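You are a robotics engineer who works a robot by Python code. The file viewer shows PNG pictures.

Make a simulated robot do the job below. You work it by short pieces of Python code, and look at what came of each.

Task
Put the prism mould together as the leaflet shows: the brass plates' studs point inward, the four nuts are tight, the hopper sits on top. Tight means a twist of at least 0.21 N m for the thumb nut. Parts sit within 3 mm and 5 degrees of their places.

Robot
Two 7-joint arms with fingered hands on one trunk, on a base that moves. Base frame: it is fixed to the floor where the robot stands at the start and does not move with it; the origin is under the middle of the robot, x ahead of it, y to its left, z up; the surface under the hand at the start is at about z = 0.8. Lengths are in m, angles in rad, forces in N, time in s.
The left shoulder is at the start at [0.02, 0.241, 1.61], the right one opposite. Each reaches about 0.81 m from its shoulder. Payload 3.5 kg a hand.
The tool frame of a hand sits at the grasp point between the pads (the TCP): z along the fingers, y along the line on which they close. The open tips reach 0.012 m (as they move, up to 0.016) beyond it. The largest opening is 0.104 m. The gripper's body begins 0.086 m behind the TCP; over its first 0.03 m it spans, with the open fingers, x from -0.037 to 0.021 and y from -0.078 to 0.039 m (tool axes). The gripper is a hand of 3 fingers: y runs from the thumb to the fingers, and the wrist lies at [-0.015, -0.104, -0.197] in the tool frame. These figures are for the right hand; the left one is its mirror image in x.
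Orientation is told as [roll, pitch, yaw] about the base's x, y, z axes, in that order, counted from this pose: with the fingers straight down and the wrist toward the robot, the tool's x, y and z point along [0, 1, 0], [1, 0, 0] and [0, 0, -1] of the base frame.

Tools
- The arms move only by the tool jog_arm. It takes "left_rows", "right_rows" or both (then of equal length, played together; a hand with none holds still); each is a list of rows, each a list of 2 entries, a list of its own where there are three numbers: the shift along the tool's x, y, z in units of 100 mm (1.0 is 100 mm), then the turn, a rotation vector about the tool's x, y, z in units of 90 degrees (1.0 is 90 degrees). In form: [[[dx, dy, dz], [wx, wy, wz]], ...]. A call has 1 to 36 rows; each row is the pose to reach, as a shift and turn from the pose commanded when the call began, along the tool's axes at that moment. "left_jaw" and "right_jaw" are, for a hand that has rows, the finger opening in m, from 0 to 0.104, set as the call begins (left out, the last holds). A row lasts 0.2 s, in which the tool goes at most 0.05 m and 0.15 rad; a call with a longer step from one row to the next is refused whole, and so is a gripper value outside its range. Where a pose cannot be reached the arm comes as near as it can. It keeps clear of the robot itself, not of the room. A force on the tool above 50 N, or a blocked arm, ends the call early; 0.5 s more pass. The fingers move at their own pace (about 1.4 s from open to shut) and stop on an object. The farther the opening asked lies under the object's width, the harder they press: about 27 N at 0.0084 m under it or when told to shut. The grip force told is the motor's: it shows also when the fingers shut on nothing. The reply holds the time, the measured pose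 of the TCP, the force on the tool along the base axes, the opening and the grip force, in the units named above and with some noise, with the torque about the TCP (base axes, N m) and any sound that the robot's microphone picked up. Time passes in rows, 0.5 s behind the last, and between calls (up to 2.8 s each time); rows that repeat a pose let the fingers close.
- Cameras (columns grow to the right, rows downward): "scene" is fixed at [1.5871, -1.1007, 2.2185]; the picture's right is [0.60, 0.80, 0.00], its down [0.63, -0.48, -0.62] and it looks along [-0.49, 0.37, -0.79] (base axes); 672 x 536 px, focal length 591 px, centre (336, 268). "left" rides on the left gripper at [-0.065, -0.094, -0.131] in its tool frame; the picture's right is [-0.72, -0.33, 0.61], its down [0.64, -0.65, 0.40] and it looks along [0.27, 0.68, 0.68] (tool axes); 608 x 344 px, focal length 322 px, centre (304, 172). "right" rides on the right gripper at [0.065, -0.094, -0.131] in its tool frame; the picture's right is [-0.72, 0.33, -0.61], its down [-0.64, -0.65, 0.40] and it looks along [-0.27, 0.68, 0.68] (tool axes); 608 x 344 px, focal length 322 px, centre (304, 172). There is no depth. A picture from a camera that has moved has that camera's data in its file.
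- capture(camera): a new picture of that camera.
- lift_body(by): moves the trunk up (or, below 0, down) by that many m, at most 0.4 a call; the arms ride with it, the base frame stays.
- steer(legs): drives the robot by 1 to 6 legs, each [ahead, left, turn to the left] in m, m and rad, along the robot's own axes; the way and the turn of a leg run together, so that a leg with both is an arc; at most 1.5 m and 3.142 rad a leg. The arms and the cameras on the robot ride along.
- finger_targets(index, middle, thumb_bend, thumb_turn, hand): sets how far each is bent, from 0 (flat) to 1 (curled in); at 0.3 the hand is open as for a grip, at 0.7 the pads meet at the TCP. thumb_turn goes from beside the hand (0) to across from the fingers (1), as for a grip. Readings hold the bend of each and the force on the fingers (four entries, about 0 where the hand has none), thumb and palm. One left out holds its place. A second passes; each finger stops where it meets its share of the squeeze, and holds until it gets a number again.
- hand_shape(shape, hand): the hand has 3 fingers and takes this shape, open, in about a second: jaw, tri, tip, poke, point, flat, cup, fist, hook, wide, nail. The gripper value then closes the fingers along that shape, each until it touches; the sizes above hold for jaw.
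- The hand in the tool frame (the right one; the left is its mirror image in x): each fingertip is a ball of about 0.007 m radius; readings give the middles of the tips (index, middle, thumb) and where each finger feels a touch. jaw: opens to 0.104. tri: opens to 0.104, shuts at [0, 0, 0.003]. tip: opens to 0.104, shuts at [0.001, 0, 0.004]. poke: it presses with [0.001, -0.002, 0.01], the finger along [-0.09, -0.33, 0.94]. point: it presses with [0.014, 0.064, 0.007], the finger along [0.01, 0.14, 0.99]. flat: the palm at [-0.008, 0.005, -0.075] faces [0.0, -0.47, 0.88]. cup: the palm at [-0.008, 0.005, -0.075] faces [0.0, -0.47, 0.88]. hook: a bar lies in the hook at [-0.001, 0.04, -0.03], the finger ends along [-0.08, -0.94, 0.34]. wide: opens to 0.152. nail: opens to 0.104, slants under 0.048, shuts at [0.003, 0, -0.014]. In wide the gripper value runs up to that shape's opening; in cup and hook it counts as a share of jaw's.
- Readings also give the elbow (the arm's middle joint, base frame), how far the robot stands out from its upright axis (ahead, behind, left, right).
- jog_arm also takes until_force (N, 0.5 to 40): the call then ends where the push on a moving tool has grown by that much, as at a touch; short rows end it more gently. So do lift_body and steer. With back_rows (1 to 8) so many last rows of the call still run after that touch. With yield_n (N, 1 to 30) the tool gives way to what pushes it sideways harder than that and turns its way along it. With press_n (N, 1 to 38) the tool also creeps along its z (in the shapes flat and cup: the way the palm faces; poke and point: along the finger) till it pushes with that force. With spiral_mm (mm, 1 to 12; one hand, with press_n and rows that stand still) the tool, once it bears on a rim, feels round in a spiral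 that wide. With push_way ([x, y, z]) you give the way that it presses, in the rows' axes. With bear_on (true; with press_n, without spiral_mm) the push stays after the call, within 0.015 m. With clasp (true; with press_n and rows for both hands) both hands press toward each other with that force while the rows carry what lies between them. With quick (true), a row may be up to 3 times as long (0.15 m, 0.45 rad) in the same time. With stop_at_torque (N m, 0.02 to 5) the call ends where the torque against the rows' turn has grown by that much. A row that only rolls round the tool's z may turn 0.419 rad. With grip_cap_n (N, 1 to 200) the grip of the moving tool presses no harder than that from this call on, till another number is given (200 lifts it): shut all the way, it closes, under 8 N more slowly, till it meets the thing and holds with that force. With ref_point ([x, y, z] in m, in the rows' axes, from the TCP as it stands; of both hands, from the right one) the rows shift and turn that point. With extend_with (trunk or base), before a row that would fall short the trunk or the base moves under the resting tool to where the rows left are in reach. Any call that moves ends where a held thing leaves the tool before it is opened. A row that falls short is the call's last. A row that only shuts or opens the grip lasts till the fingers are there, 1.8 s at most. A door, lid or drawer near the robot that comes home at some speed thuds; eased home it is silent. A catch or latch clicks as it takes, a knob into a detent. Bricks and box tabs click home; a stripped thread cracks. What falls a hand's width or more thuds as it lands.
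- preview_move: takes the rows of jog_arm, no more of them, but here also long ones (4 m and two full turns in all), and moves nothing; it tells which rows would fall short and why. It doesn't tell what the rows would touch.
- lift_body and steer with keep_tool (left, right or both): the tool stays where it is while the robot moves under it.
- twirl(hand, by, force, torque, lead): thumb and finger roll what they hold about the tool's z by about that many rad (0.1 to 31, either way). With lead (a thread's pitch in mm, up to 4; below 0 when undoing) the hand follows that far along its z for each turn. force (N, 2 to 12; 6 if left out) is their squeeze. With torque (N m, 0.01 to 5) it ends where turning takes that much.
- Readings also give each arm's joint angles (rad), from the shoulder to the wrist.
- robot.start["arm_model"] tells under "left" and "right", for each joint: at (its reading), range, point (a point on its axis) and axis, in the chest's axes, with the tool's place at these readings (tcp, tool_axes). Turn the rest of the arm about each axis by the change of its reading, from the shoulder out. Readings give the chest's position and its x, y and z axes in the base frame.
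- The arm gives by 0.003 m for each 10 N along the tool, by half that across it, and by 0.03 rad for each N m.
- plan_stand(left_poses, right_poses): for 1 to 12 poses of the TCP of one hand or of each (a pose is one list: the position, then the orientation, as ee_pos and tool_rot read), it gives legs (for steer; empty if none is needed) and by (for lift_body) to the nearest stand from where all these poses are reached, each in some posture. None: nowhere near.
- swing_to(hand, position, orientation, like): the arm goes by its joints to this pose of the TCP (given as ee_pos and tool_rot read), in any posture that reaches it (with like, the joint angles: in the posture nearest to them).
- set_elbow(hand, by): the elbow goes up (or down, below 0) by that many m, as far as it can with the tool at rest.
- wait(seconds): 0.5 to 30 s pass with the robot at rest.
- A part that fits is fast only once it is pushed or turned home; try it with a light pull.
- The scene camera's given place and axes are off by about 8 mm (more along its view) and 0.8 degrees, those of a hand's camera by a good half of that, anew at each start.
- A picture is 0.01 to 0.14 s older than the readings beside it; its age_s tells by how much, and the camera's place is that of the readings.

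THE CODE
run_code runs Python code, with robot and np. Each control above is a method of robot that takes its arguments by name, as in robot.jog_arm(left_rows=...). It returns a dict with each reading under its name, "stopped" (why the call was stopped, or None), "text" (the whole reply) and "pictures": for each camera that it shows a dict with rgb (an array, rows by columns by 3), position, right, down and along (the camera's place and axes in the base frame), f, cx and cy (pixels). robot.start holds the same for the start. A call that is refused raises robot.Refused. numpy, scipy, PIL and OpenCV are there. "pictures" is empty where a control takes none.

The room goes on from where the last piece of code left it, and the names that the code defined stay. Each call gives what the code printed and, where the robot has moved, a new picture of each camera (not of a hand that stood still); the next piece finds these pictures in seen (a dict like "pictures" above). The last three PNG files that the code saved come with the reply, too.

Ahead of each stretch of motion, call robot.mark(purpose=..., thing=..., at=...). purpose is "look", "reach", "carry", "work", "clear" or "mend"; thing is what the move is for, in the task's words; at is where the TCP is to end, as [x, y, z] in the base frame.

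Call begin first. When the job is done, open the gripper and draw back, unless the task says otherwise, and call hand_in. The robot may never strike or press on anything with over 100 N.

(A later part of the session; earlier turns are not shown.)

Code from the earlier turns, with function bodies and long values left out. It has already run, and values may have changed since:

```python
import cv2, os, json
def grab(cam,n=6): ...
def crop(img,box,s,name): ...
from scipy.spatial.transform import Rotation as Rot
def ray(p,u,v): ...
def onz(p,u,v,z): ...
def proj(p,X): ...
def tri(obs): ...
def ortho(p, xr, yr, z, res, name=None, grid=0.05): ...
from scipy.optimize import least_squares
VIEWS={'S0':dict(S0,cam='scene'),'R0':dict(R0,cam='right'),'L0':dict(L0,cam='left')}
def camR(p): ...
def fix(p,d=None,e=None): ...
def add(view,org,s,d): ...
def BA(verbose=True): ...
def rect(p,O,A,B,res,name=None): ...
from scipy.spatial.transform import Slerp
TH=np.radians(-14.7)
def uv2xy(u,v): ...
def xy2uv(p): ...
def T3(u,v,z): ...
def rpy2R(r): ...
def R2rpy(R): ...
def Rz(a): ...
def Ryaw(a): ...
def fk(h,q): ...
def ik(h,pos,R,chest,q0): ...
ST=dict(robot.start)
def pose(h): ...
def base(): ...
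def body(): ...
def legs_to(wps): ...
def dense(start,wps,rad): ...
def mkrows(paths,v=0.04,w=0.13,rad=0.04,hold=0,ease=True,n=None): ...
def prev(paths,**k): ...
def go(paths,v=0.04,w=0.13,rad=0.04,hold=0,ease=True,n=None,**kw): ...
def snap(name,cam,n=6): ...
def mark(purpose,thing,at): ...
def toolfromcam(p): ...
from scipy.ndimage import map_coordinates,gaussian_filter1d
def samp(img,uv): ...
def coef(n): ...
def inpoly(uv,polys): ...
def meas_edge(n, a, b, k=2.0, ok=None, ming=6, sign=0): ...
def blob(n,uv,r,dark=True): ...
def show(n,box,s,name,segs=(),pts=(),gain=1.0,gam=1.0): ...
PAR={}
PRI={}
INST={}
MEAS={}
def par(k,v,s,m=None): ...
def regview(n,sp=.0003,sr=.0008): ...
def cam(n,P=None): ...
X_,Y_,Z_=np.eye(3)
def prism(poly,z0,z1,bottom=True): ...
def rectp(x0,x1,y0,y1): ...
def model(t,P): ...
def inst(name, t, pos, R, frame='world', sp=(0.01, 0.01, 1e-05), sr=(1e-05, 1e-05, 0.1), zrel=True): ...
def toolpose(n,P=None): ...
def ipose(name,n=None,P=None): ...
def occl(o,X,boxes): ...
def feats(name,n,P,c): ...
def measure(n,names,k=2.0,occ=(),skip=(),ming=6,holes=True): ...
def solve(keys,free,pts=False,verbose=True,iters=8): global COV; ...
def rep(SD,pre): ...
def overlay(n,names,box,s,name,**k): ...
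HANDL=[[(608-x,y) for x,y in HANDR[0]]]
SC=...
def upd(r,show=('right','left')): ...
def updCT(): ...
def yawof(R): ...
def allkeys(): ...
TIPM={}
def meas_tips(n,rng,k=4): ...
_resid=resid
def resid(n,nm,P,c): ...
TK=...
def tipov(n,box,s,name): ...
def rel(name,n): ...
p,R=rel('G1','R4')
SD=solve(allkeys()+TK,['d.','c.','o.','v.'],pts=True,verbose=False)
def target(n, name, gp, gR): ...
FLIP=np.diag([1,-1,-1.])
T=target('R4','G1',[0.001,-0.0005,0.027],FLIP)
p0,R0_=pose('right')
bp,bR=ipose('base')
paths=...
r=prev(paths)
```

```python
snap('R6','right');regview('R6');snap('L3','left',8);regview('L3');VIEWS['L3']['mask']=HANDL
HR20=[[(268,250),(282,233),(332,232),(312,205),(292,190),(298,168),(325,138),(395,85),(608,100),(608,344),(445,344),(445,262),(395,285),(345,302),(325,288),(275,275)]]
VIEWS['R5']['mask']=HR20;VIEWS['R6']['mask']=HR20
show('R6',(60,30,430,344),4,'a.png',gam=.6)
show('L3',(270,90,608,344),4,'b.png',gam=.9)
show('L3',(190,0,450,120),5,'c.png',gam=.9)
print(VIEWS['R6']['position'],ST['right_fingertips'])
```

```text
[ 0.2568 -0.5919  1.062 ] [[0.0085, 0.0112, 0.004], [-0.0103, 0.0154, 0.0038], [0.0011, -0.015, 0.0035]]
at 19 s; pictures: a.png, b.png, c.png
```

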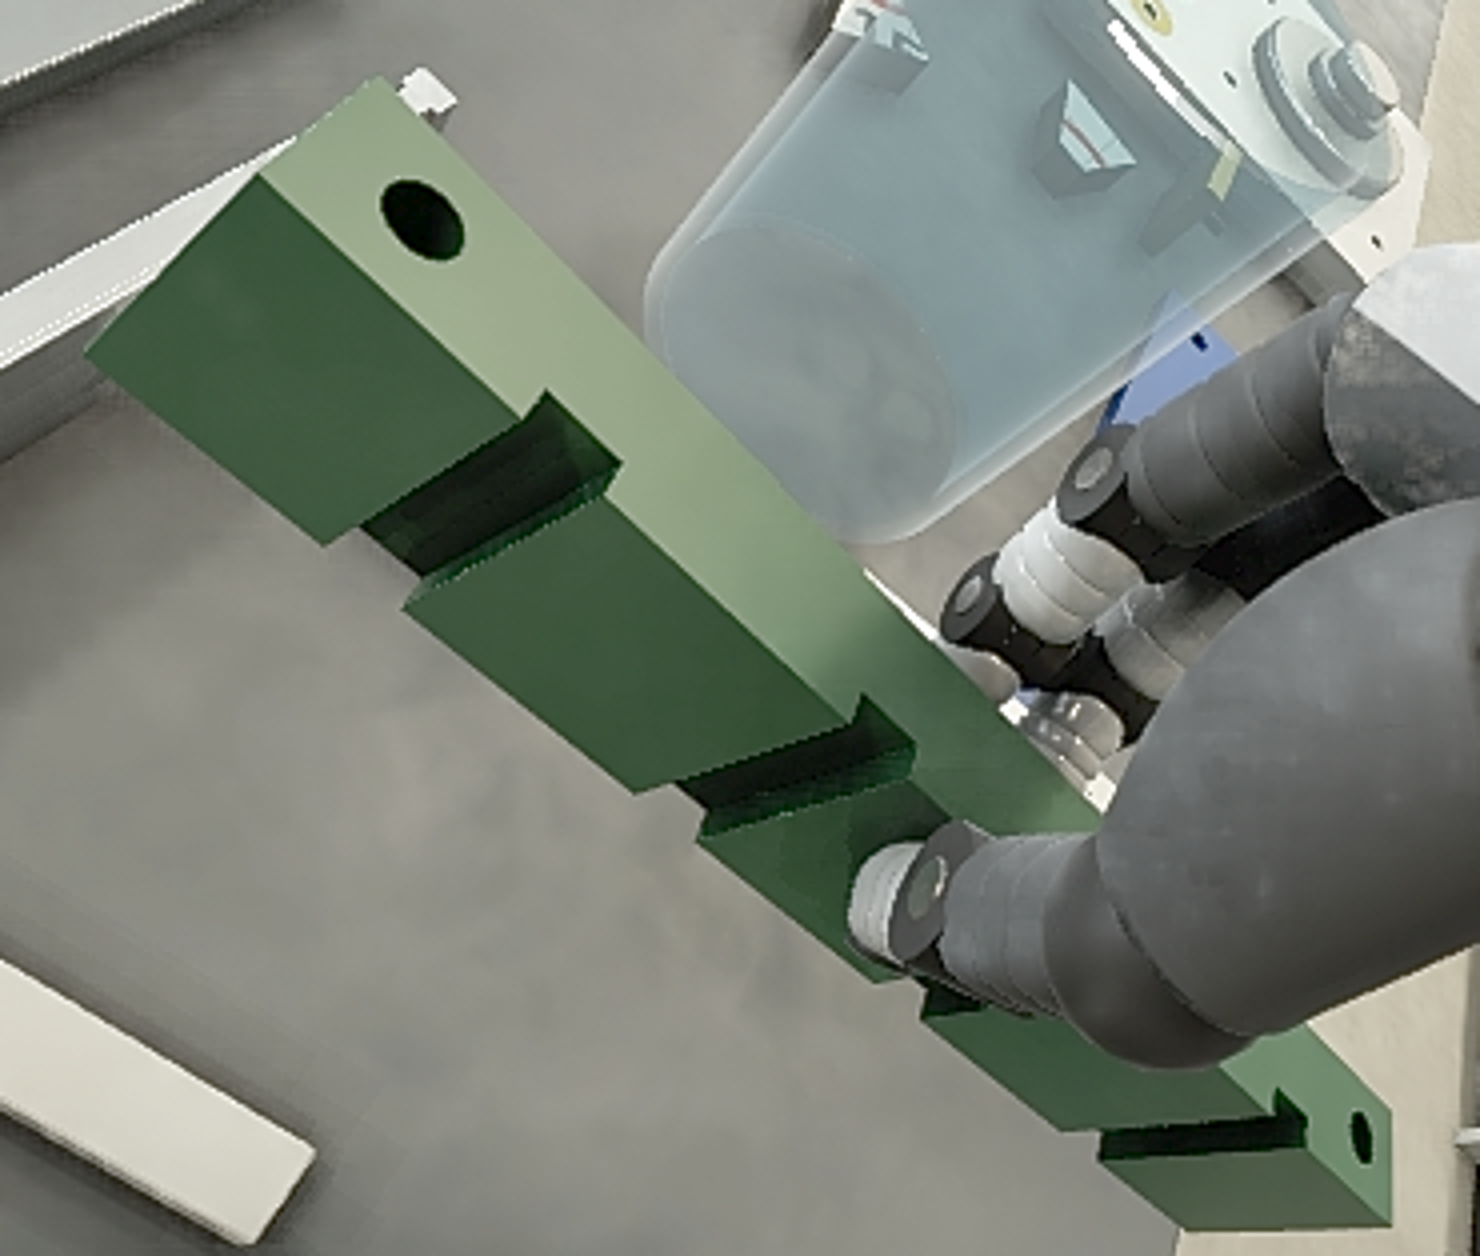

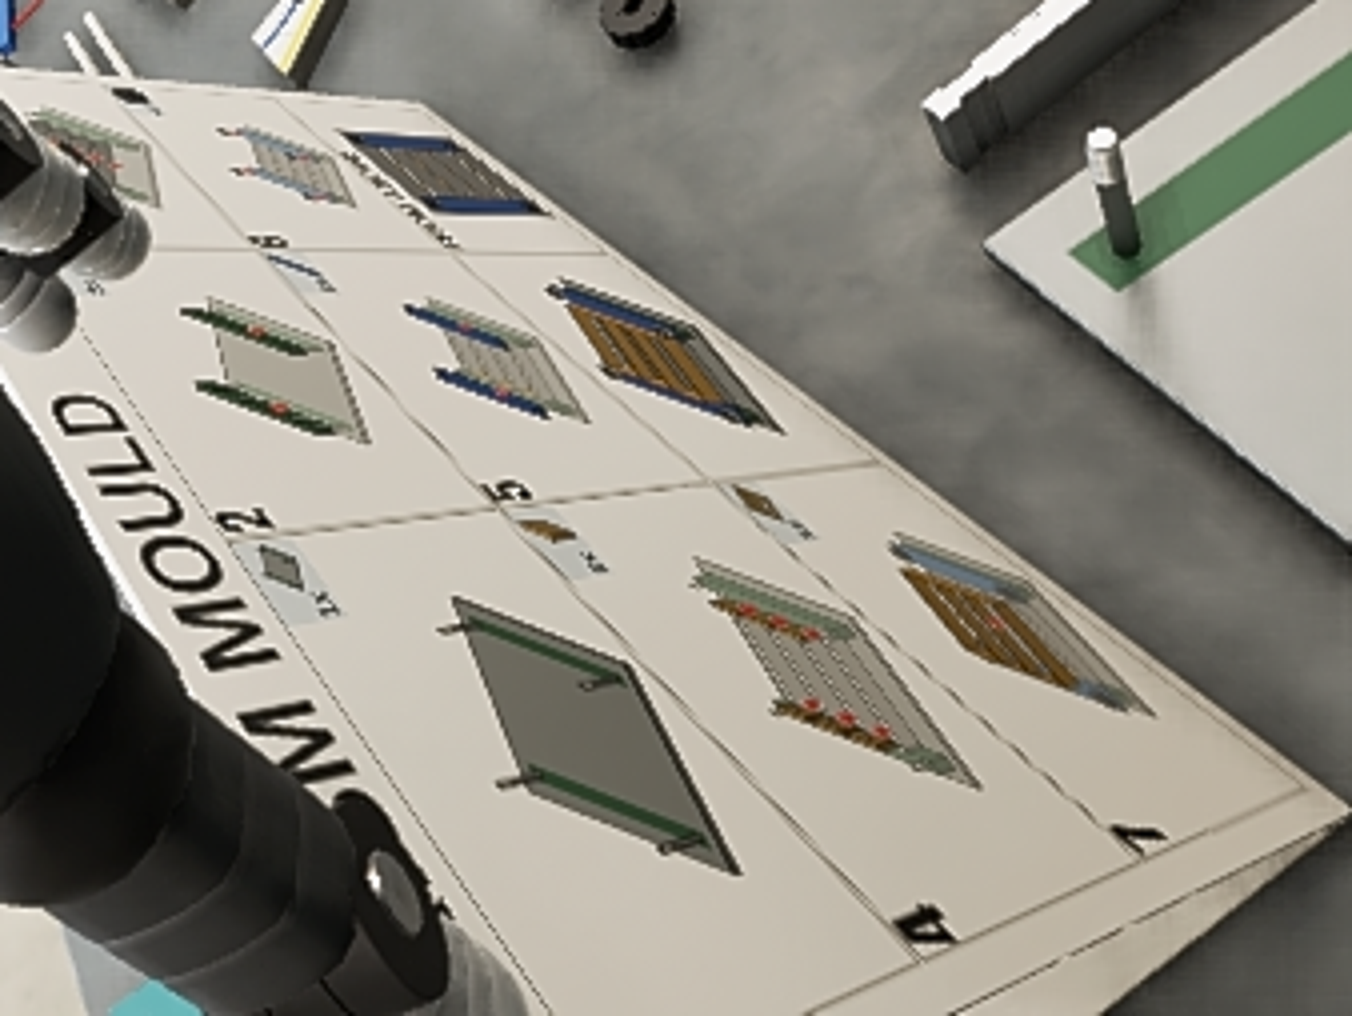

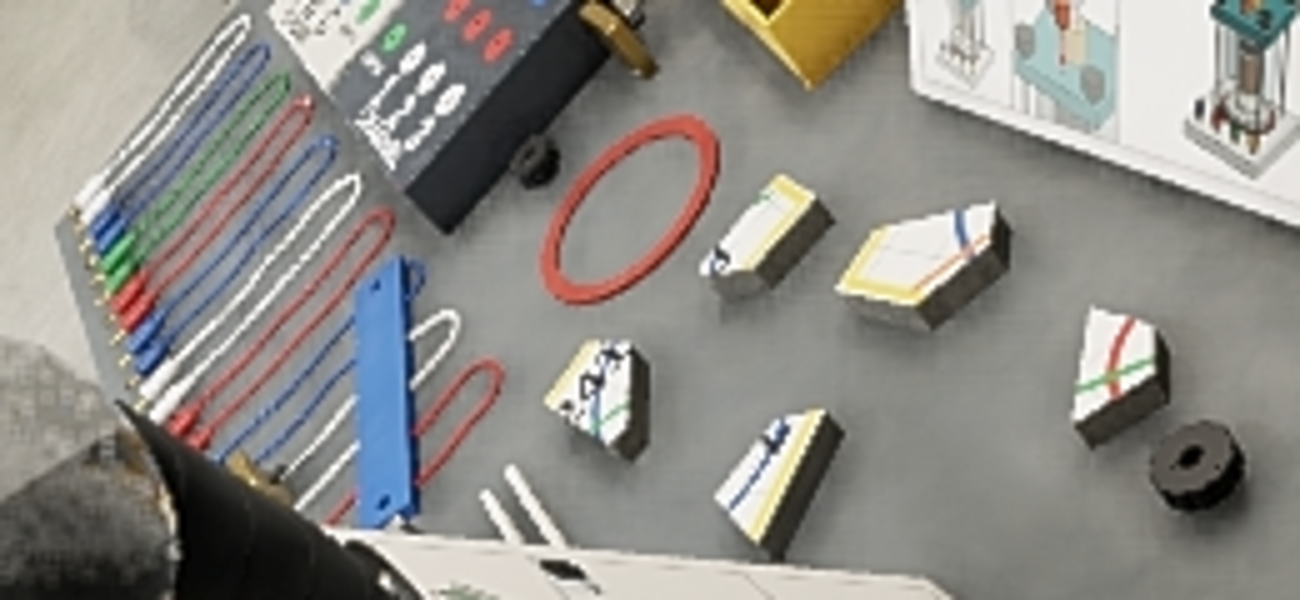

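```python
def held(name,t,p,R,sp=.006,sr=.15): inst(name,t,p,R,'tool',sp=(sp,)*3,sr=(sr,)*3)
def pnp(name,n,prs,org=(0,0),s=1):
    ks=[f'o.{name}.{i}' for i in range(6) if PRI[f'o.{name}.{i}'][1]>2e-5];c=cam(n)
    def f(x):
        for k,a in zip(ks,x):PAR[k]=float(a)
        p,R=ipose(name,n);return np.concatenate([proj(c,p+R@np.array(X))-(np.array(org)+np.array(uv)/s) for X,uv in prs]+[[(PAR[k])/PRI[k][1]*.2 for k in ks]])
    r=least_squares(f,[PAR[k] for k in ks],x_scale=[PRI[k][1] for k in ks]);print('pnp',np.abs(f(r.x)).max().round(2))
def fit(n,names,free,ks=(3,2,1.5),occ=(),skip=(),v=True,extra=()):
    for k in ks:
        measure(n,names,k,occ=occ,skip=skip);SD=solve([(n,m) for m in names]+list(extra),free,verbose=v and k==ks[-1])
    return SD
def inhand(name,ref=None):
    p,R=ipose(name);ref=INST[name]['R'] if ref is None else ref
    print(name,'in tool mm',(p*1000).round(2),'rot° about tool axes',np.degrees(Rot.from_matrix(R@ref.T).as_rotvec()).round(2));return p,R
held('hG1a','wall',[0,0,.027],FLIP);fit('R5',['hG1a'],['o.hG1a.'],ks=(5,3,2,1.5));inhand('hG1a')
held('hG1','wall',[0,0,.027],FLIP)
pnp('hG1','R6',[([.099,0,.04],(423,220)),([-.099,0,.04],(1361,1137)),([.111,.01,.04],(261,174)),([.111,-.01,.04],(380,75)),([.111,.01,0],(85,353)),([-.111,.01,0],(1183,1230))],(60,30),4)
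SD=fit('R6',['hG1'],['o.hG1.']);inhand('hG1');rep(SD,['o.'])
overlay('R6',['hG1'],(60,30,430,344),4,'a.png',gam=.6)
c=cam('L3');print('B6',xy2uv(onz(c,190+645/5,72/5,.8)),xy2uv(onz(c,190+590/5,10/5,.84)),'N4',xy2uv(onz(c,190+538/5,152/5,.815)))
```

```text
R5:hG1a n50 med0.24 out0
hG1a in tool mm [ 0.29 -0.57 26.67] rot° about tool axes [-0.01 -0.04  0.16]
pnp 0.84
R6:hG1 n68 med0.36 out0
hG1 in tool mm [ 6.18 -2.51 31.37] rot° about tool axes [ 3.5  12.53 -5.35]
o.hG1.0=6.18±0.03, o.hG1.3=61.02±1.58, o.hG1.1=2.51±0.06, o.hG1.4=-218.72±0.83, o.hG1.2=-4.37±0.09, o.hG1.5=93.32±0.59
B6 [ 1.3736 -0.102 ] [ 1.3951 -0.1019] N4 [ 1.375  -0.0276]
at 19 s; pictures: a.png
```

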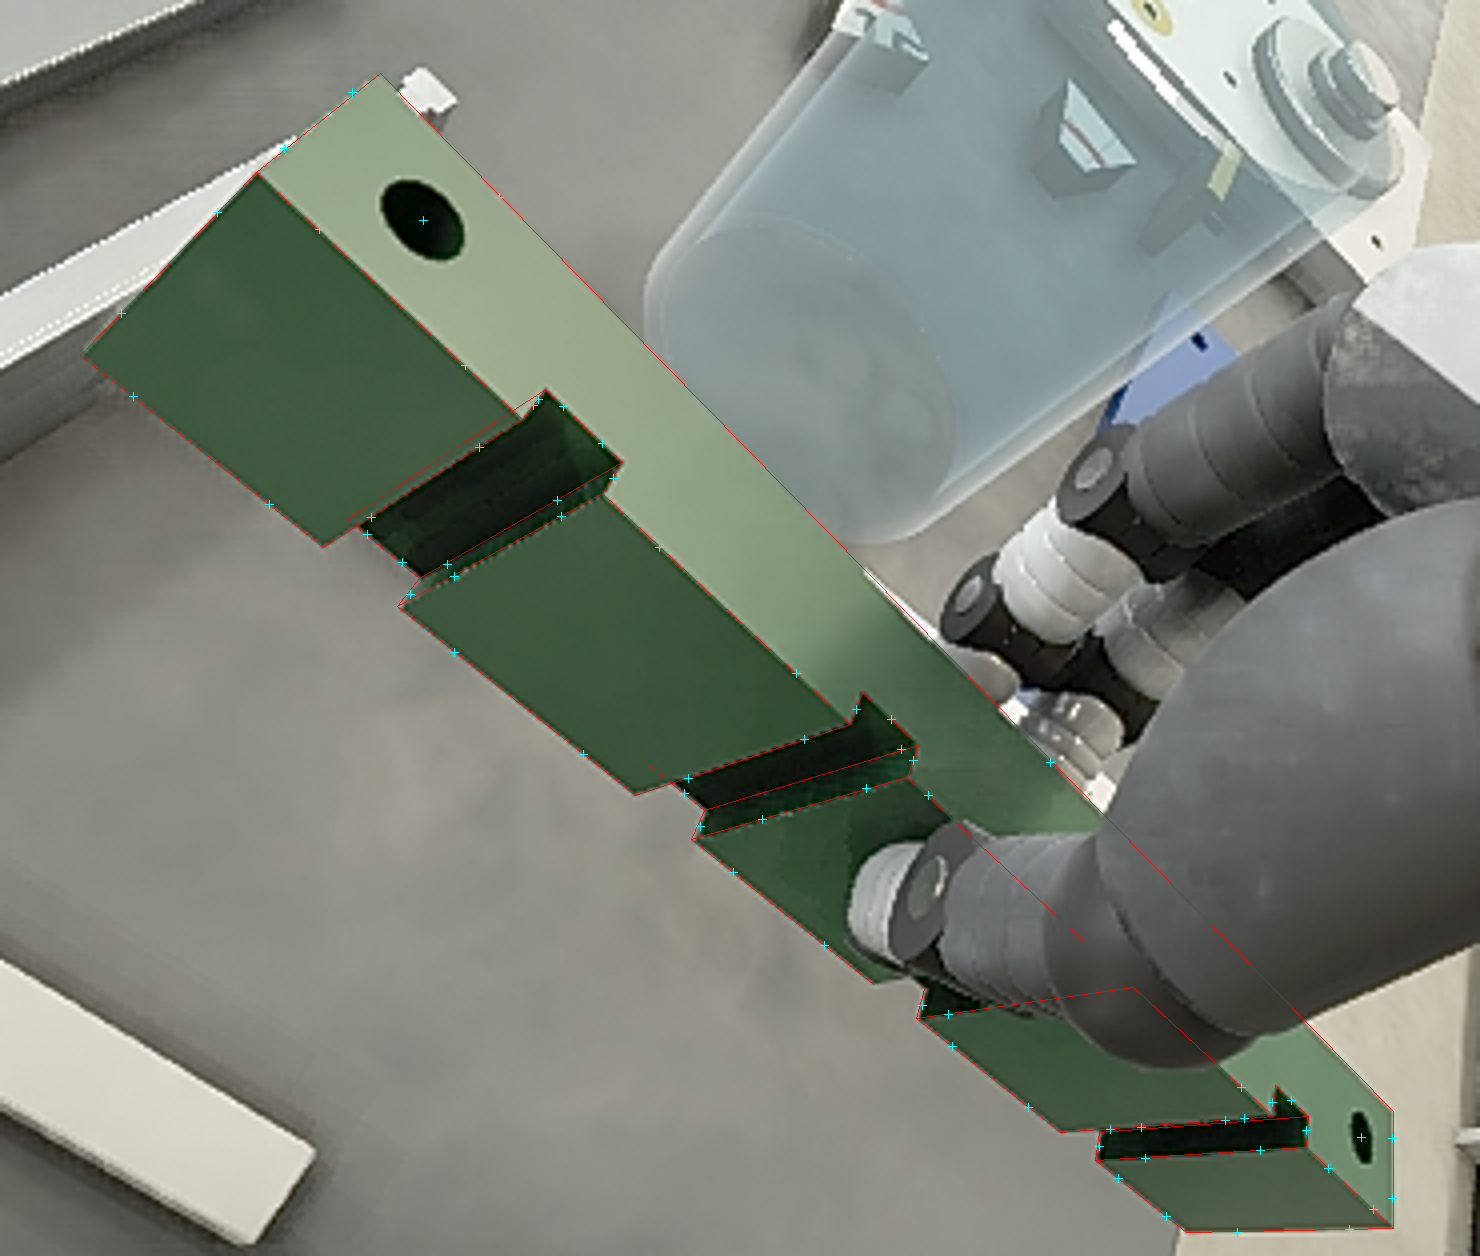

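```python
r=upd(robot.lift_body(by=-0.18,keep_tool='both'));body()
snap('R7','right',4);regview('R7');VIEWS['R7']['mask']=HR20
SD=fit('R7',['hG1'],['o.hG1.'],ks=(5,3,2,1.5));inhand('hG1')
```

```text
t=22.2 stopped=None
 right: pos [ 0.3315 -0.6805  0.9312] uv [ 0.4933 -0.5741] rpy° [ -0.34  -0.06 -14.67] F [1.0, 0.3, -13.1] T [-0.04, 0.02, 0.02] w 0.012 gf 27.0 ff [16.5, 7.8, 0.1, 0.1, 23.1, 0.0]
 left: pos [ 0.5278 -0.1068  1.1532] uv [0.5376 0.0306] rpy° [  0.11  -0.17 -15.07] F [0.3, 0.3, 0.2] T [0.01, 0.0, 0.03] w 0.1039 gf 0.0 ff [0.1, 0.0, 0.0, 0.0, 0.0, 0.0]
 extra {'right_touch': [[0.0075, 0.01, 0.0043], [-0.0083, 0.0092, 0.0023], [0.003, -0.0097, 0.0029]]}
base uv [ 0.083 -0.238] hd -15.18 chest [ 0.1046 -0.2388] 1.2917 [[0.9637, -0.2576, -0.0697], [0.2582, 0.9661, 0.0006], [0.0672, -0.0186, 0.9976]] out [0.534, 0.24, 0.492, 0.494] trunk [-0.384, 0.37]
  right q [-0.01, 0.642, 0.003, 2.145, 0.48, -1.337, 0.33] elbow [ 0.131  -0.6603] 1.0479
  left q [0.826, 0.654, -0.241, 2.196, 0.745, -2.014, 0.595] elbow [0.3128 0.1807] 1.1326
R7:hG1 n24 med1.17 out6
hG1 in tool mm [ 5.53 -3.19 32.31] rot° about tool axes [ 7.85 13.43 -4.25]
at 22 s; pictures: scene
```

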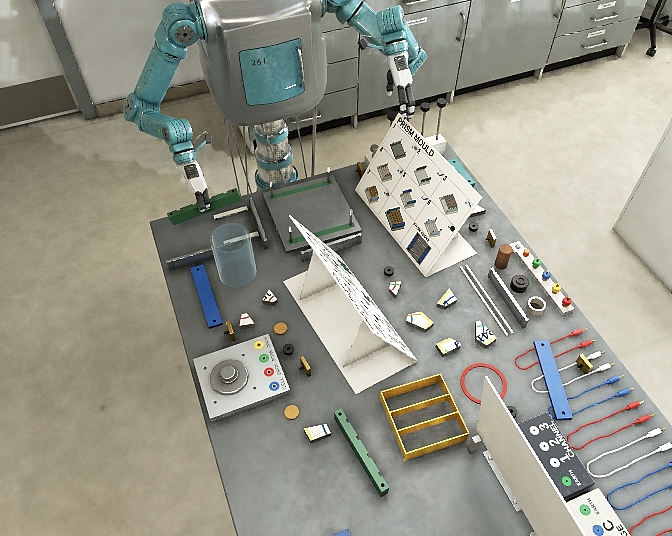

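```python
def edgemap(n):
    p=VIEWS[n]
    if 'gx' not in p:
        f=cv2.GaussianBlur(np.sqrt(p['rgb'].astype(np.float32)/255),(0,0),1.0);p['gx']=cv2.Sobel(f,cv2.CV_32F,1,0)/8;p['gy']=cv2.Sobel(f,cv2.CV_32F,0,1)/8
        m=np.ones(f.shape[:2],np.uint8)
        for pl in p.get('mask',[]):cv2.fillPoly(m,[np.array(pl,np.int32)],0)
        p['mm']=m
    return p['gx'],p['gy'],p['mm']
def search(n,name,sp,sr,N=400,it=14,seed=0,occ=()):
    # cross-entropy search on edge strength, for a start value
    gx,gy,mm=edgemap(n);c=cam(n);A,B,Hh,E,R,p,bx=feats(name,n,PAR,c);o=c['position'];boxes=[(p,R,lo,hi) for lo,hi in bx]
    for nm in occ:
        q,Q=ipose(nm,n);boxes+=[(q,Q,lo,hi) for lo,hi in model(INST[nm]['t'],PAR)[3]]
    Xs=[];Ds=[]
    for i in range(len(A)):
        if i<len(E):
            w=o-(A[i]+B[i])/2;w/=np.linalg.norm(w)
            if max(w@(R@E[i][2]),w@(R@E[i][3]))<.08:continue
        L=np.linalg.norm(B[i]-A[i]);m=max(1,int(L/.004));X=A[i]+((np.arange(m)+.5)/m)[:,None]*(B[i]-A[i]);v=occl(o,X,boxes)
        Xs.append(X[v]);Ds.append(np.tile((B[i]-A[i])/L,(v.sum(),1)))
    Xl=(np.vstack(Xs)-p)@R;Dl=np.vstack(Ds)@R;rng=np.random.default_rng(seed);H,W=mm.shape
    cen=np.array([0,0,.03]);mu=np.zeros(6);Cv=np.diag(np.array(list(sp)+list(sr))**2+1e-14)
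    for k in range(it):
        x=rng.multivariate_normal(mu,Cv,N);Rr=Rot.from_rotvec(x[:,3:]).as_matrix()
        X=(np.einsum('nij,mj->nmi',Rr,Xl-cen)+cen+x[:,None,:3])@R.T+p;D=np.einsum('nij,mj->nmi',Rr,Dl)@R.T
        a=proj(c,X);d=proj(c,X+D*.001)-a;d/=np.linalg.norm(d,axis=-1,keepdims=True)
        ins=(a[...,0]>1)&(a[...,0]<W-1)&(a[...,1]>1)&(a[...,1]<H-1);iu=np.clip(a[...,0].astype(int),0,W-1);iv=np.clip(a[...,1].astype(int),0,H-1)
        g=np.linalg.norm(gx[iv,iu]*-d[...,1:2]+gy[iv,iu]*d[...,0:1],axis=-1);sc=(np.minimum(g,.04)*ins*mm[iv,iu]).mean(1)
        el=x[np.argsort(-sc)[:N//12]];mu=el.mean(0);Cv=.35*Cv+.65*np.cov(el.T)+np.eye(6)*1e-14
    Rm=Rot.from_rotvec(mu[3:]).as_matrix();I=INST[name];x=np.array([PAR[f'o.{name}.{i}'] for i in range(6)]);Q=Rot.from_rotvec(x[3:]).as_matrix()
    x[:3]+=Q@(mu[:3]+cen-Rm@cen);x[3:]=Rot.from_matrix(Q@Rm).as_rotvec()
    for i in range(6):
        if PRI[f'o.{name}.{i}'][1]>2e-5:PAR[f'o.{name}.{i}']=float(x[i])
    return sc.max()
print(search('R7','hG1',(.002,)*3,(.06,.08,.05),N=1500))
SD=fit('R7',['hG1'],['o.hG1.']);inhand('hG1');overlay('R7',['hG1'],(60,30,450,344),3,'a.png',gam=.6);print(ST['right_fingertips'])
```

```text
0.02871040356102447
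R7:hG1 n61 med0.31 out1
hG1 in tool mm [ 6.76 -2.16 32.62] rot° about tool axes [ 3.89 12.98  5.89]
[[0.0068, 0.0138, 0.0042], [-0.0097, 0.0133, 0.0025], [0.003, -0.0154, 0.0028]]
at 22 s; pictures: a.png
```

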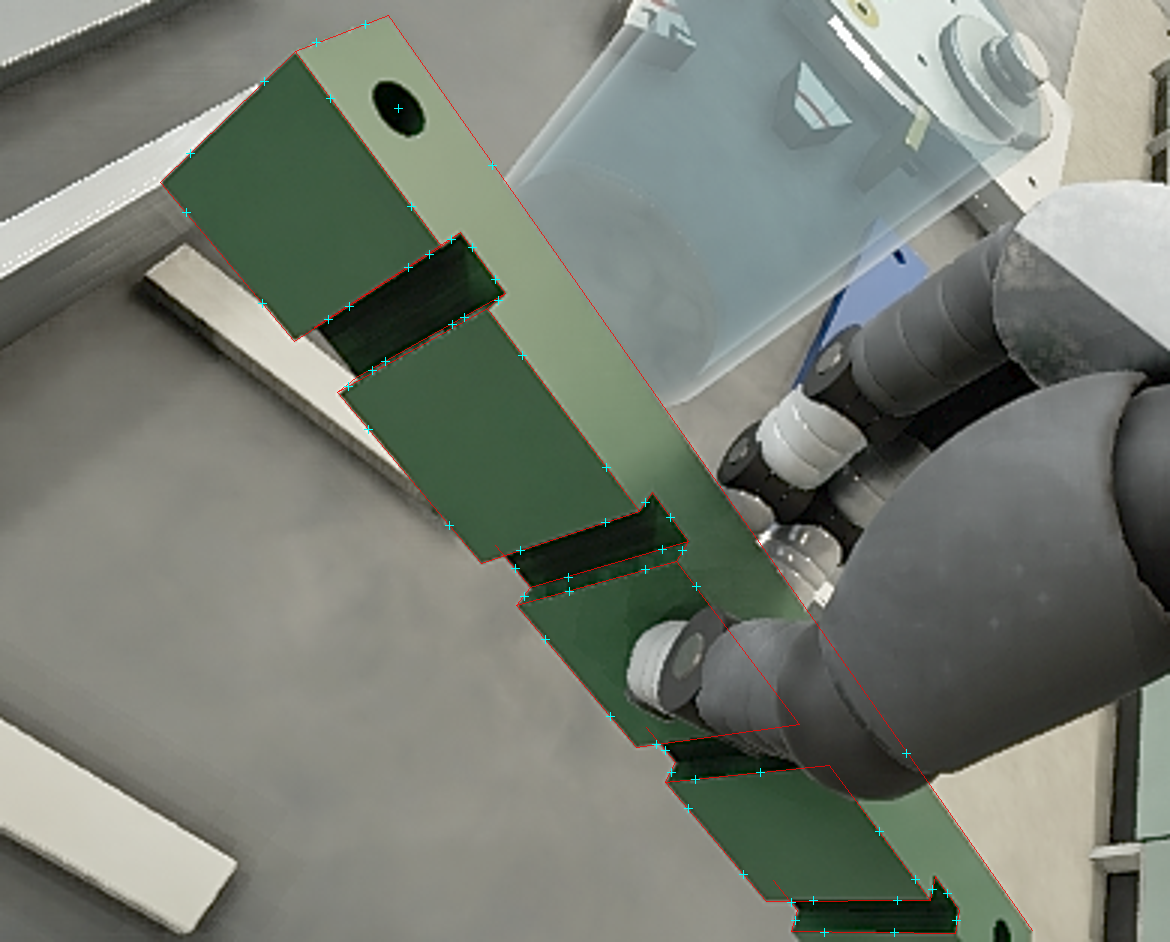

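```python
cnt=[7]
def nv(cam='right',mask=None,n=4):
    cnt[0]+=1;name=('R' if cam=='right' else 'L')+str(cnt[0]);snap(name,cam,n);regview(name)
    if mask is not None:VIEWS[name]['mask']=mask
    return name
def track(n,name,sp=(.002,)*3,sr=(.05,.06,.1),occ=()):
    s=search(n,name,sp,sr,N=1200,occ=occ);SD=fit(n,[name],[f'o.{name}.'],v=False,occ=occ);r=resid(n,name,PAR,cam(n));print(n,f'score {s:.3f} n{len(r)} med {np.median(np.abs(r)):.2f}',end=' ');return inhand(name)
for i in range(4):
    r=robot.wait(seconds=0.5);upd(r,[]);print(ST['right_fingertips'],ST['right_finger forces'],ST['right_torque'])
    n=nv('right',HR20,2);track(n,'hG1')
```

```text
t=22.7 stopped=None
 extra {'left_mean force': [0.33, -0.05, -0.22], 'right_mean force': [0.09, -0.47, -12.57], 'right_touch': [[0.0073, 0.01, 0.0036], [-0.0094, 0.0088, 0.0035], [0.0022, -0.0101, 0.0033]]}
[[0.0068, 0.0138, 0.0042], [-0.011, 0.0143, 0.0043], [0.002, -0.0147, 0.0031]] [16.3, 7.8, 0.1, 0.1, 23.3, 0.1] [-0.03, -0.01, 0.0]
R8 score 0.029 n66 med 0.28 hG1 in tool mm [ 7.4  -2.49 32.8 ] rot° about tool axes [ 4.42 14.73  1.98]
t=23.2 stopped=None
 extra {'left_mean force': [-0.14, -0.06, 0.33], 'right_mean force': [-0.18, -0.14, -12.75], 'right_touch': [[0.0066, 0.01, 0.0041], [-0.0087, 0.0084, 0.0035], [0.0014, -0.0114, 0.0027]]}
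[[0.0068, 0.0138, 0.0042], [-0.011, 0.0143, 0.0043], [0.002, -0.0147, 0.0031]] [16.2, 8.1, 0.0, 0.0, 23.3, 0.0] [0.0, -0.03, -0.02]
R9 score 0.029 n64 med 0.28 hG1 in tool mm [ 7.97 -2.51 32.62] rot° about tool axes [ 4.35 15.82  1.93]
t=23.8 stopped=None
 extra {'left_mean force': [0.0, -0.23, 0.02], 'right_mean force': [0.36, -0.39, -12.41], 'right_touch': [[0.0069, 0.0087, 0.0045], [-0.0097, 0.0097, 0.0031], [0.0015, -0.0108, 0.0027]]}
[[0.0067, 0.0132, 0.0042], [-0.011, 0.0143, 0.0043], [0.0015, -0.0147, 0.0028]] [16.0, 8.9, 0.1, 0.1, 23.8, 0.1] [-0.04, 0.0, 0.01]
R10 score 0.030 n66 med 0.30 hG1 in tool mm [ 7.64 -2.82 32.58] rot° about tool axes [ 4.72 16.07  0.05]
t=24.3 stopped=None
 extra {'left_mean force': [-0.19, 0.09, -0.03], 'right_mean force': [-0.21, -0.25, -12.87], 'right_touch': [[0.0074, 0.0089, 0.0047], [-0.01, 0.0099, 0.0024], [0.0, -0.0111, 0.0027]]}
[[0.0067, 0.0132, 0.0042], [-0.011, 0.0143, 0.0043], [0.0015, -0.0147, 0.0028]] [16.1, 8.9, 0.0, 0.0, 23.9, 0.0] [0.0, -0.05, -0.02]
R11 score 0.029 n67 med 0.35 hG1 in tool mm [ 7.5  -2.81 32.61] rot° about tool axes [ 4.72 15.79  0.03]
at 24 s; pictures: scene
```

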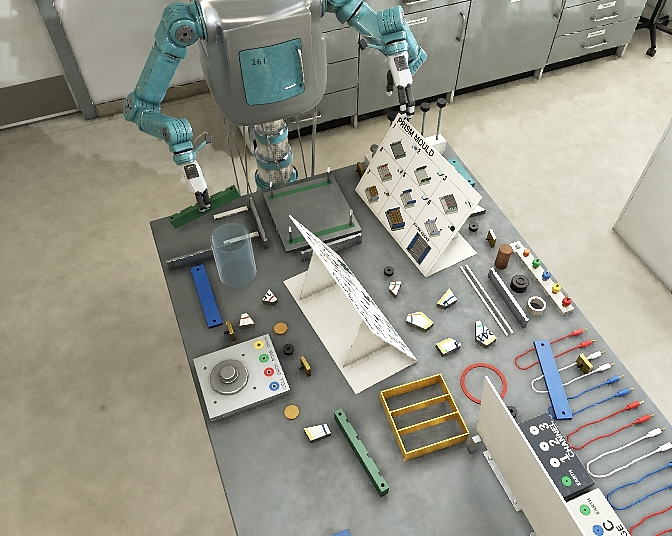

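```python
def mkrows(paths,v=0.04,w=0.13,rad=0.04,hold=0,ease=True,n=None,ramp=2):
    D={}
    for h,wps in paths.items():
        pos,rs=dense(pose(h),wps,rad)
        c=np.maximum(np.linalg.norm(np.diff(pos,axis=0),axis=1)/v,(rs[1:]*rs[:-1].inv()).magnitude()/w)+1e-9
        D[h]=(pos,rs,np.concatenate([[0],np.cumsum(c)]))
    C=max(d[2][-1] for d in D.values())
    def prof(N):
        if not ease:return np.ones(N)
        i=np.arange(N)+1;return np.sin(np.minimum(1,np.minimum(i/(ramp*.7+1),(N+1-i)/(ramp+1.)))*np.pi/2)**1.6
    N=n or 1
    while not n and prof(N).sum()<C:N+=1
    st=prof(N);fr=np.cumsum(st)/st.sum();out={}
    for h,(pos,rs,c) in D.items():
        p0,Ra=pose(h);s=fr*c[-1];idx=np.clip(np.interp(s,c,np.arange(len(c))),0,len(c)-1)
        pp=np.stack([np.interp(idx,np.arange(len(c)),pos[:,k]) for k in range(3)],1)
        rr=Slerp(np.arange(len(c)),rs)(idx)
        rows=[[(Ra.T@(p-p0)/0.1).tolist(),(Rot.from_matrix(Ra.T@r.as_matrix()).as_rotvec()/(np.pi/2)).tolist()] for p,r in zip(pp,rr)]
        out[h+'_rows']=rows+[rows[-1]]*hold
    return out
def go(paths,v=0.04,w=0.13,rad=0.04,hold=0,ease=True,n=None,ramp=2,check=True,**kw):
    rows=mkrows(paths,v,w,rad,hold,ease,n,ramp)
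    if check:
        t=robot.preview_move(**rows)['text']
        if 'every row is in reach' not in t:raise RuntimeError(t)
    return upd(robot.jog_arm(**rows,**kw),show=list(paths))
print([PAR[f'p.{k}.2'] for k in('tNL','tFL','tFR')],PAR['d.zt']+PAR['d.Hb'])
c=cam('R6');p,R=ipose('hG1','R6');X=p+R@[.099,0,.04]
b=blob('R6',proj(c,X),17);q=proj(c,X+(np.outer(np.cos(np.linspace(0,2*np.pi,60)),R[:,0])+np.outer(np.sin(np.linspace(0,2*np.pi,60)),R[:,1]))*.004)
print('hole dia',8*np.sqrt(b[1]/cv2.contourArea(q.astype(np.float32))))
def place_pose(hname,P_,R_):
    # tool pose at which the held thing lies at (P_,R_)
    p,R=ipose(hname);Rt=R_@R.T;return P_-Rt@p,Rt
def inbase(x,y,z,yaw=0):
    bp,bR=ipose('base');return bp+bR@np.array([x,y,z+PAR['d.Hb']]),bR@Rz(yaw)
Th=place_pose('hG1',*inbase(.104,0,.092,np.pi/2));print(Th[0],np.degrees(R2rpy(Th[1])))
p0,R0_=pose('right')
Rm=Slerp([0,1],Rot.from_matrix([R0_,Th[1]]))(0.85).as_matrix()
go({'right':[(T3(0.52,-0.33,0.95),Rm),Th]},v=0.025,w=0.04,rad=0.08,ramp=4,hold=3)
n=nv('right',HR20,4);track(n,'hG1')
```

```text
[0.8833716690387184, 0.8798937260553891, 0.8800943499634488] 0.8124615170687602
hole dia 10.756159227972613
[ 0.5538 -0.4042  0.938 ] [-15.8218  -4.6515 -15.6548]
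t=29.3 stopped=None
 right: pos [ 0.5519 -0.405   0.9387] uv [ 0.6366 -0.2517] rpy° [-15.24  -4.35 -15.76] F [0.1, 0.0, -12.1] T [-0.02, -0.02, 0.01] w 0.0118 gf 26.8 ff [15.0, 8.4, 0.0, 0.1, 23.6, 0.0]
 extra {'left_mean force': [0.14, -0.01, -0.17], 'right_mean force': [-0.09, 0.02, -12.62], 'right_touch': [[0.0071, 0.0087, 0.0035], [-0.0096, 0.0086, 0.0025], [0.0008, -0.011, 0.003]], "right joints allow a turn about the tool's z of": [0.698, -1.745]}
R12 score 0.029 n65 med 0.36 hG1 in tool mm [ 8.95 -3.21 33.03] rot° about tool axes [ 3.48 18.12 -2.  ]
at 29 s; pictures: scene, right
```

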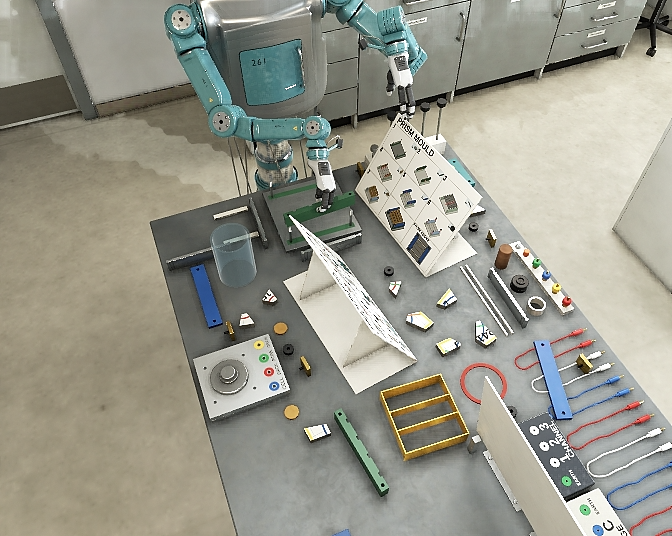

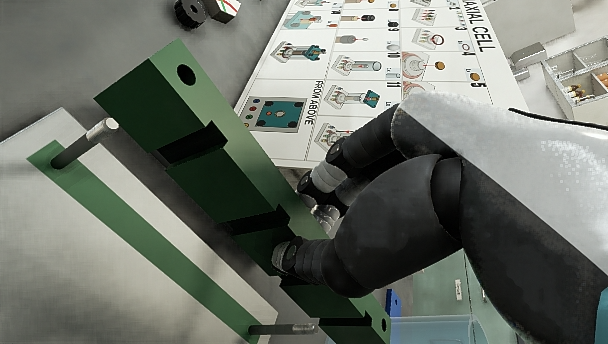

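```python
def loosen(n,sp=.001,sr=.002):
    for i in range(6):PRI[f'v.{n}.{i}']=(0,sp if i<3 else sr)
SD=fit(n,['base'],[f'v.{n}.'],ks=(4,3,2,1.5),occ=['hG1']);rep(SD,['v.'])
SC[n]=['base'];SC['L3']=['base'];SC['R5']=['G1'];measure('R5',['G1'],2)
fit('L3',['base'],['v.L3.'])
SD=solve(allkeys()+TK+[(n,'hG1')],['d.','c.','o.','v.'],pts=True,verbose=False);rep(SD,['d.','c.r','v.'+n])
def inb(name,n,X):
    p,R=ipose(name,n);bp,bR=ipose('base');return bR.T@(p+R@np.array(X)-bp)-[0,0,PAR['d.Hb']]
def wallrep(name,n,side):
    for s in(1,-1):
        X=inb(name,n,[s*PAR['d.Hs']/2,0,0]);print(' hole',s,'off post mm',((X-[side*PAR['d.Ps']/2,np.sign(X[1])*PAR['d.Hs']/2,0])*1000).round(2))
    print(' lean of hole axis° (base x,y)',np.degrees((ipose('base')[1].T@ipose(name,n)[1][:,2])[:2]).round(2))
wallrep('hG1',n,1)
c=cam(n);p,R=ipose('hG1',n);X=p+R@[.099,0,.04]
ring=lambda X,R,r:X+(np.outer(np.cos(np.linspace(0,2*np.pi,40)),R[:,0])+np.outer(np.sin(np.linspace(0,2*np.pi,40)),R[:,1]))*r
segs=[]
q=proj(c,ring(X,R,.0045));segs+=list(zip(q[:-1],q[1:]))
for s in(1,-1):
    P_,R_=inbase(.104,s*.099,.068);q=proj(c,ring(P_,R_,.004));segs+=list(zip(q[:-1],q[1:]))
show(n,(70,50,210,170),10,'a.png',segs,gam=.7);overlay(n,['base','hG1'],(0,20,420,344),3.5,'b.png',gam=.6)
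```

```text
R12:base n20 med0.64 out1
v.R12.0=-0.29±0.18, v.R12.1=0.41±0.15, v.R12.2=-0.46±0.21, v.R12.3=1.18±0.63, v.R12.4=0.67±0.67, v.R12.5=0.58±0.58
L3:base n13 med0.35 out0
d.zt=799.84±0.53, d.Lw=221.51±0.15, d.Ww=19.86±0.06, d.Hw=39.91±0.07, d.Hs=197.83±0.12, d.Pw=49.99±0.03, d.Sw=10.76±0.05, d.Sd=4.97±0.06, d.Ld=196.01±0.29, d.Wd=9.92±0.06, d.Hd=39.44±0.12, d.G0=78.75±0.16, d.G1=90.55±0.16, d.Gd=1.96±0.07, d.Lb=268.40±0.30, d.Wb=249.79±0.24, d.Hb=13.47±0.33, d.Ps=208.16±0.23, d.Pr=3.80±0.05, d.Lk=42.21±0.33, d.Wk=9.81±0.14, d.Hk=38.92±0.34, d.Lu=224.68±2.08, d.Wu=38.65±0.51, d.Hu=6.54±1.15, d.Ou=0.29±0.32, c.right.0=-1.47±0.24, c.right.1=0.32±0.24, c.right.2=-4.01±0.62, c.right.3=0.31±0.88, c.right.4=-5.55±0.88, c.right.5=3.94±0.78, d.Ws=20.21±0.11, d.Ls=221.75±0.24, d.Tr=3.94±0.09, d.tipr=7.15±0.09, v.R12.0=-0.11±0.26, v.R12.1=0.09±0.25, v.R12.2=-0.25±0.26, v.R12.3=0.57±0.71, v.R12.4=0.23±0.72, v.R12.5=0.12±0.68
 hole 1 off post mm [-5.03  0.39 94.72]
 hole -1 off post mm [ 2.92  0.79 85.03]
 lean of hole axis° (base x,y) [-0.44 -2.83]
at 29 s; pictures: a.png, b.png
```

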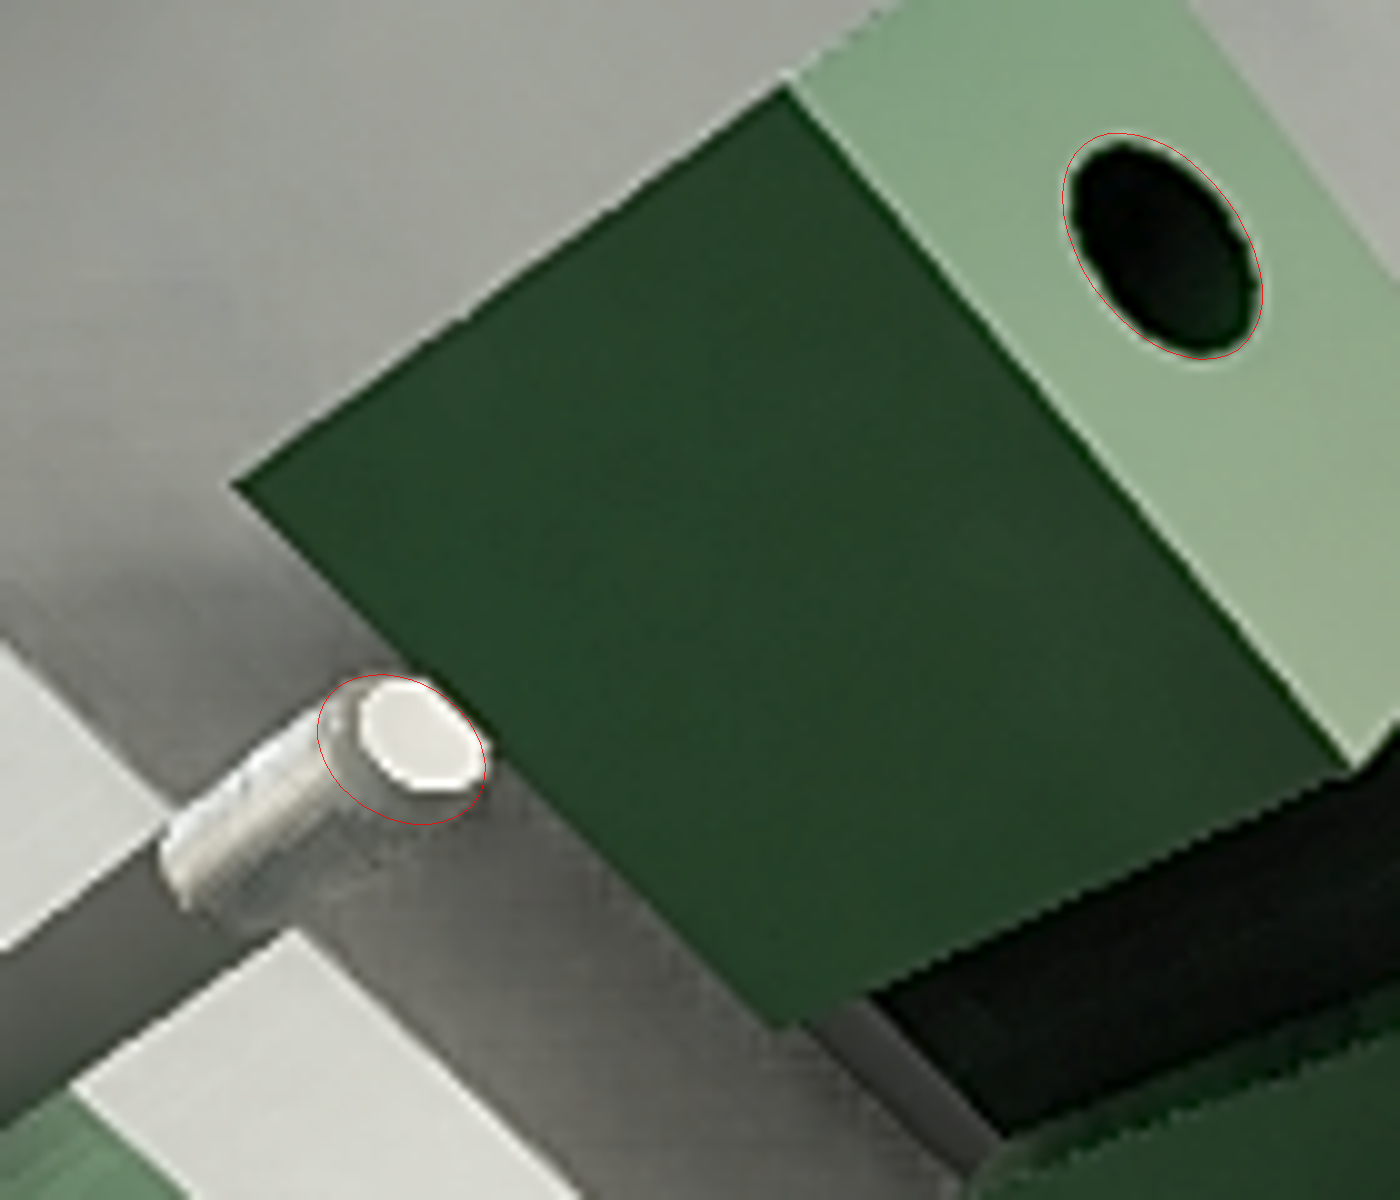

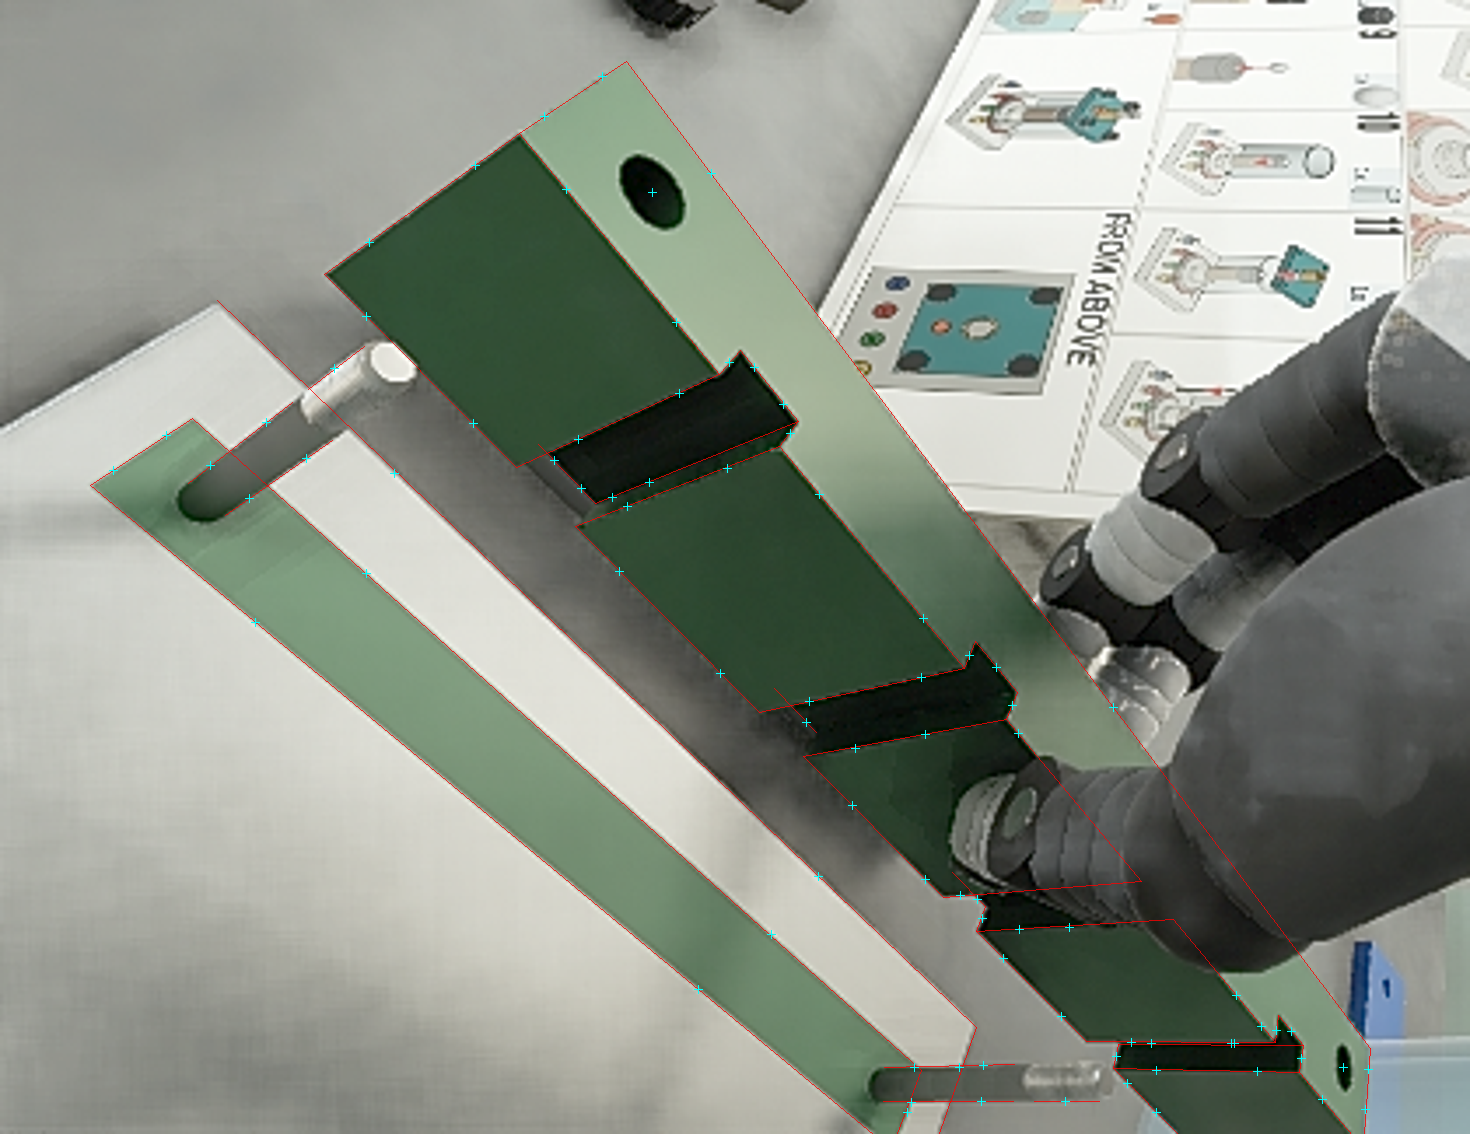

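```python
def corr(hname,n,P_,R_,gain=1.):
    # command that brings the held thing from where picture n shows it to (P_,R_)
    h=VIEWS[n]['cam'];tp,tR=toolpose(n);Tp,TR=place_pose(hname,P_,R_);p0,R0=pose(h)
    return p0+R0@(tR.T@(Tp-tp)),R0@(tR.T@TR)
def look(hname,others,mask,cam='right',occ=(),sr=(.03,.04,.05),sp=(.0015,)*3,nn=4):
    n=nv(cam,mask,nn)
    if hname:track(n,hname,sp,sr,occ=occ)
    loosen(n,.0006,.0015);fit(n,others,[f'v.{n}.'],ks=(3,2,1.5),occ=([hname] if hname else [])+list(occ));return n
mark('work','green end wall',inbase(.104,0,.033)[0])
go({'right':[corr('hG1',n,*inbase(.104,0,.076,np.pi/2))]},v=0.004,w=0.012,ramp=3,hold=4)
n=look('hG1',['base'],HR20);wallrep('hG1',n,1)
```

```text
t=32.0 stopped=None
 right: pos [ 0.5533 -0.4041  0.9248] uv [ 0.6377 -0.2505] rpy° [-18.22  -4.07 -17.88] F [-0.1, -0.5, -13.7] T [0.03, -0.01, -0.01] w 0.0123 gf 27.1 ff [15.6, 8.2, 0.1, 0.1, 23.6, 0.0]
 extra {'left_mean force': [-0.23, 0.15, -0.13], 'right_mean force': [0.14, -0.42, -12.55], 'right_touch': [[0.007, 0.009, 0.004], [-0.0082, 0.0093, 0.003], [0.0013, -0.0113, 0.0026]], "right joints allow a turn about the tool's z of": [0.524, -1.571]}
R13 score 0.030 n67 med 0.26 hG1 in tool mm [ 9.17 -3.31 32.84] rot° about tool axes [ 3.38 18.04 -2.82]
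R13:base n23 med0.50 out0
 hole 1 off post mm [-0.84  1.28 76.74]
 hole -1 off post mm [ 1.82  1.3  77.71]
 lean of hole axis° (base x,y) [-0.19  0.28]
at 32 s; pictures: scene, right
```

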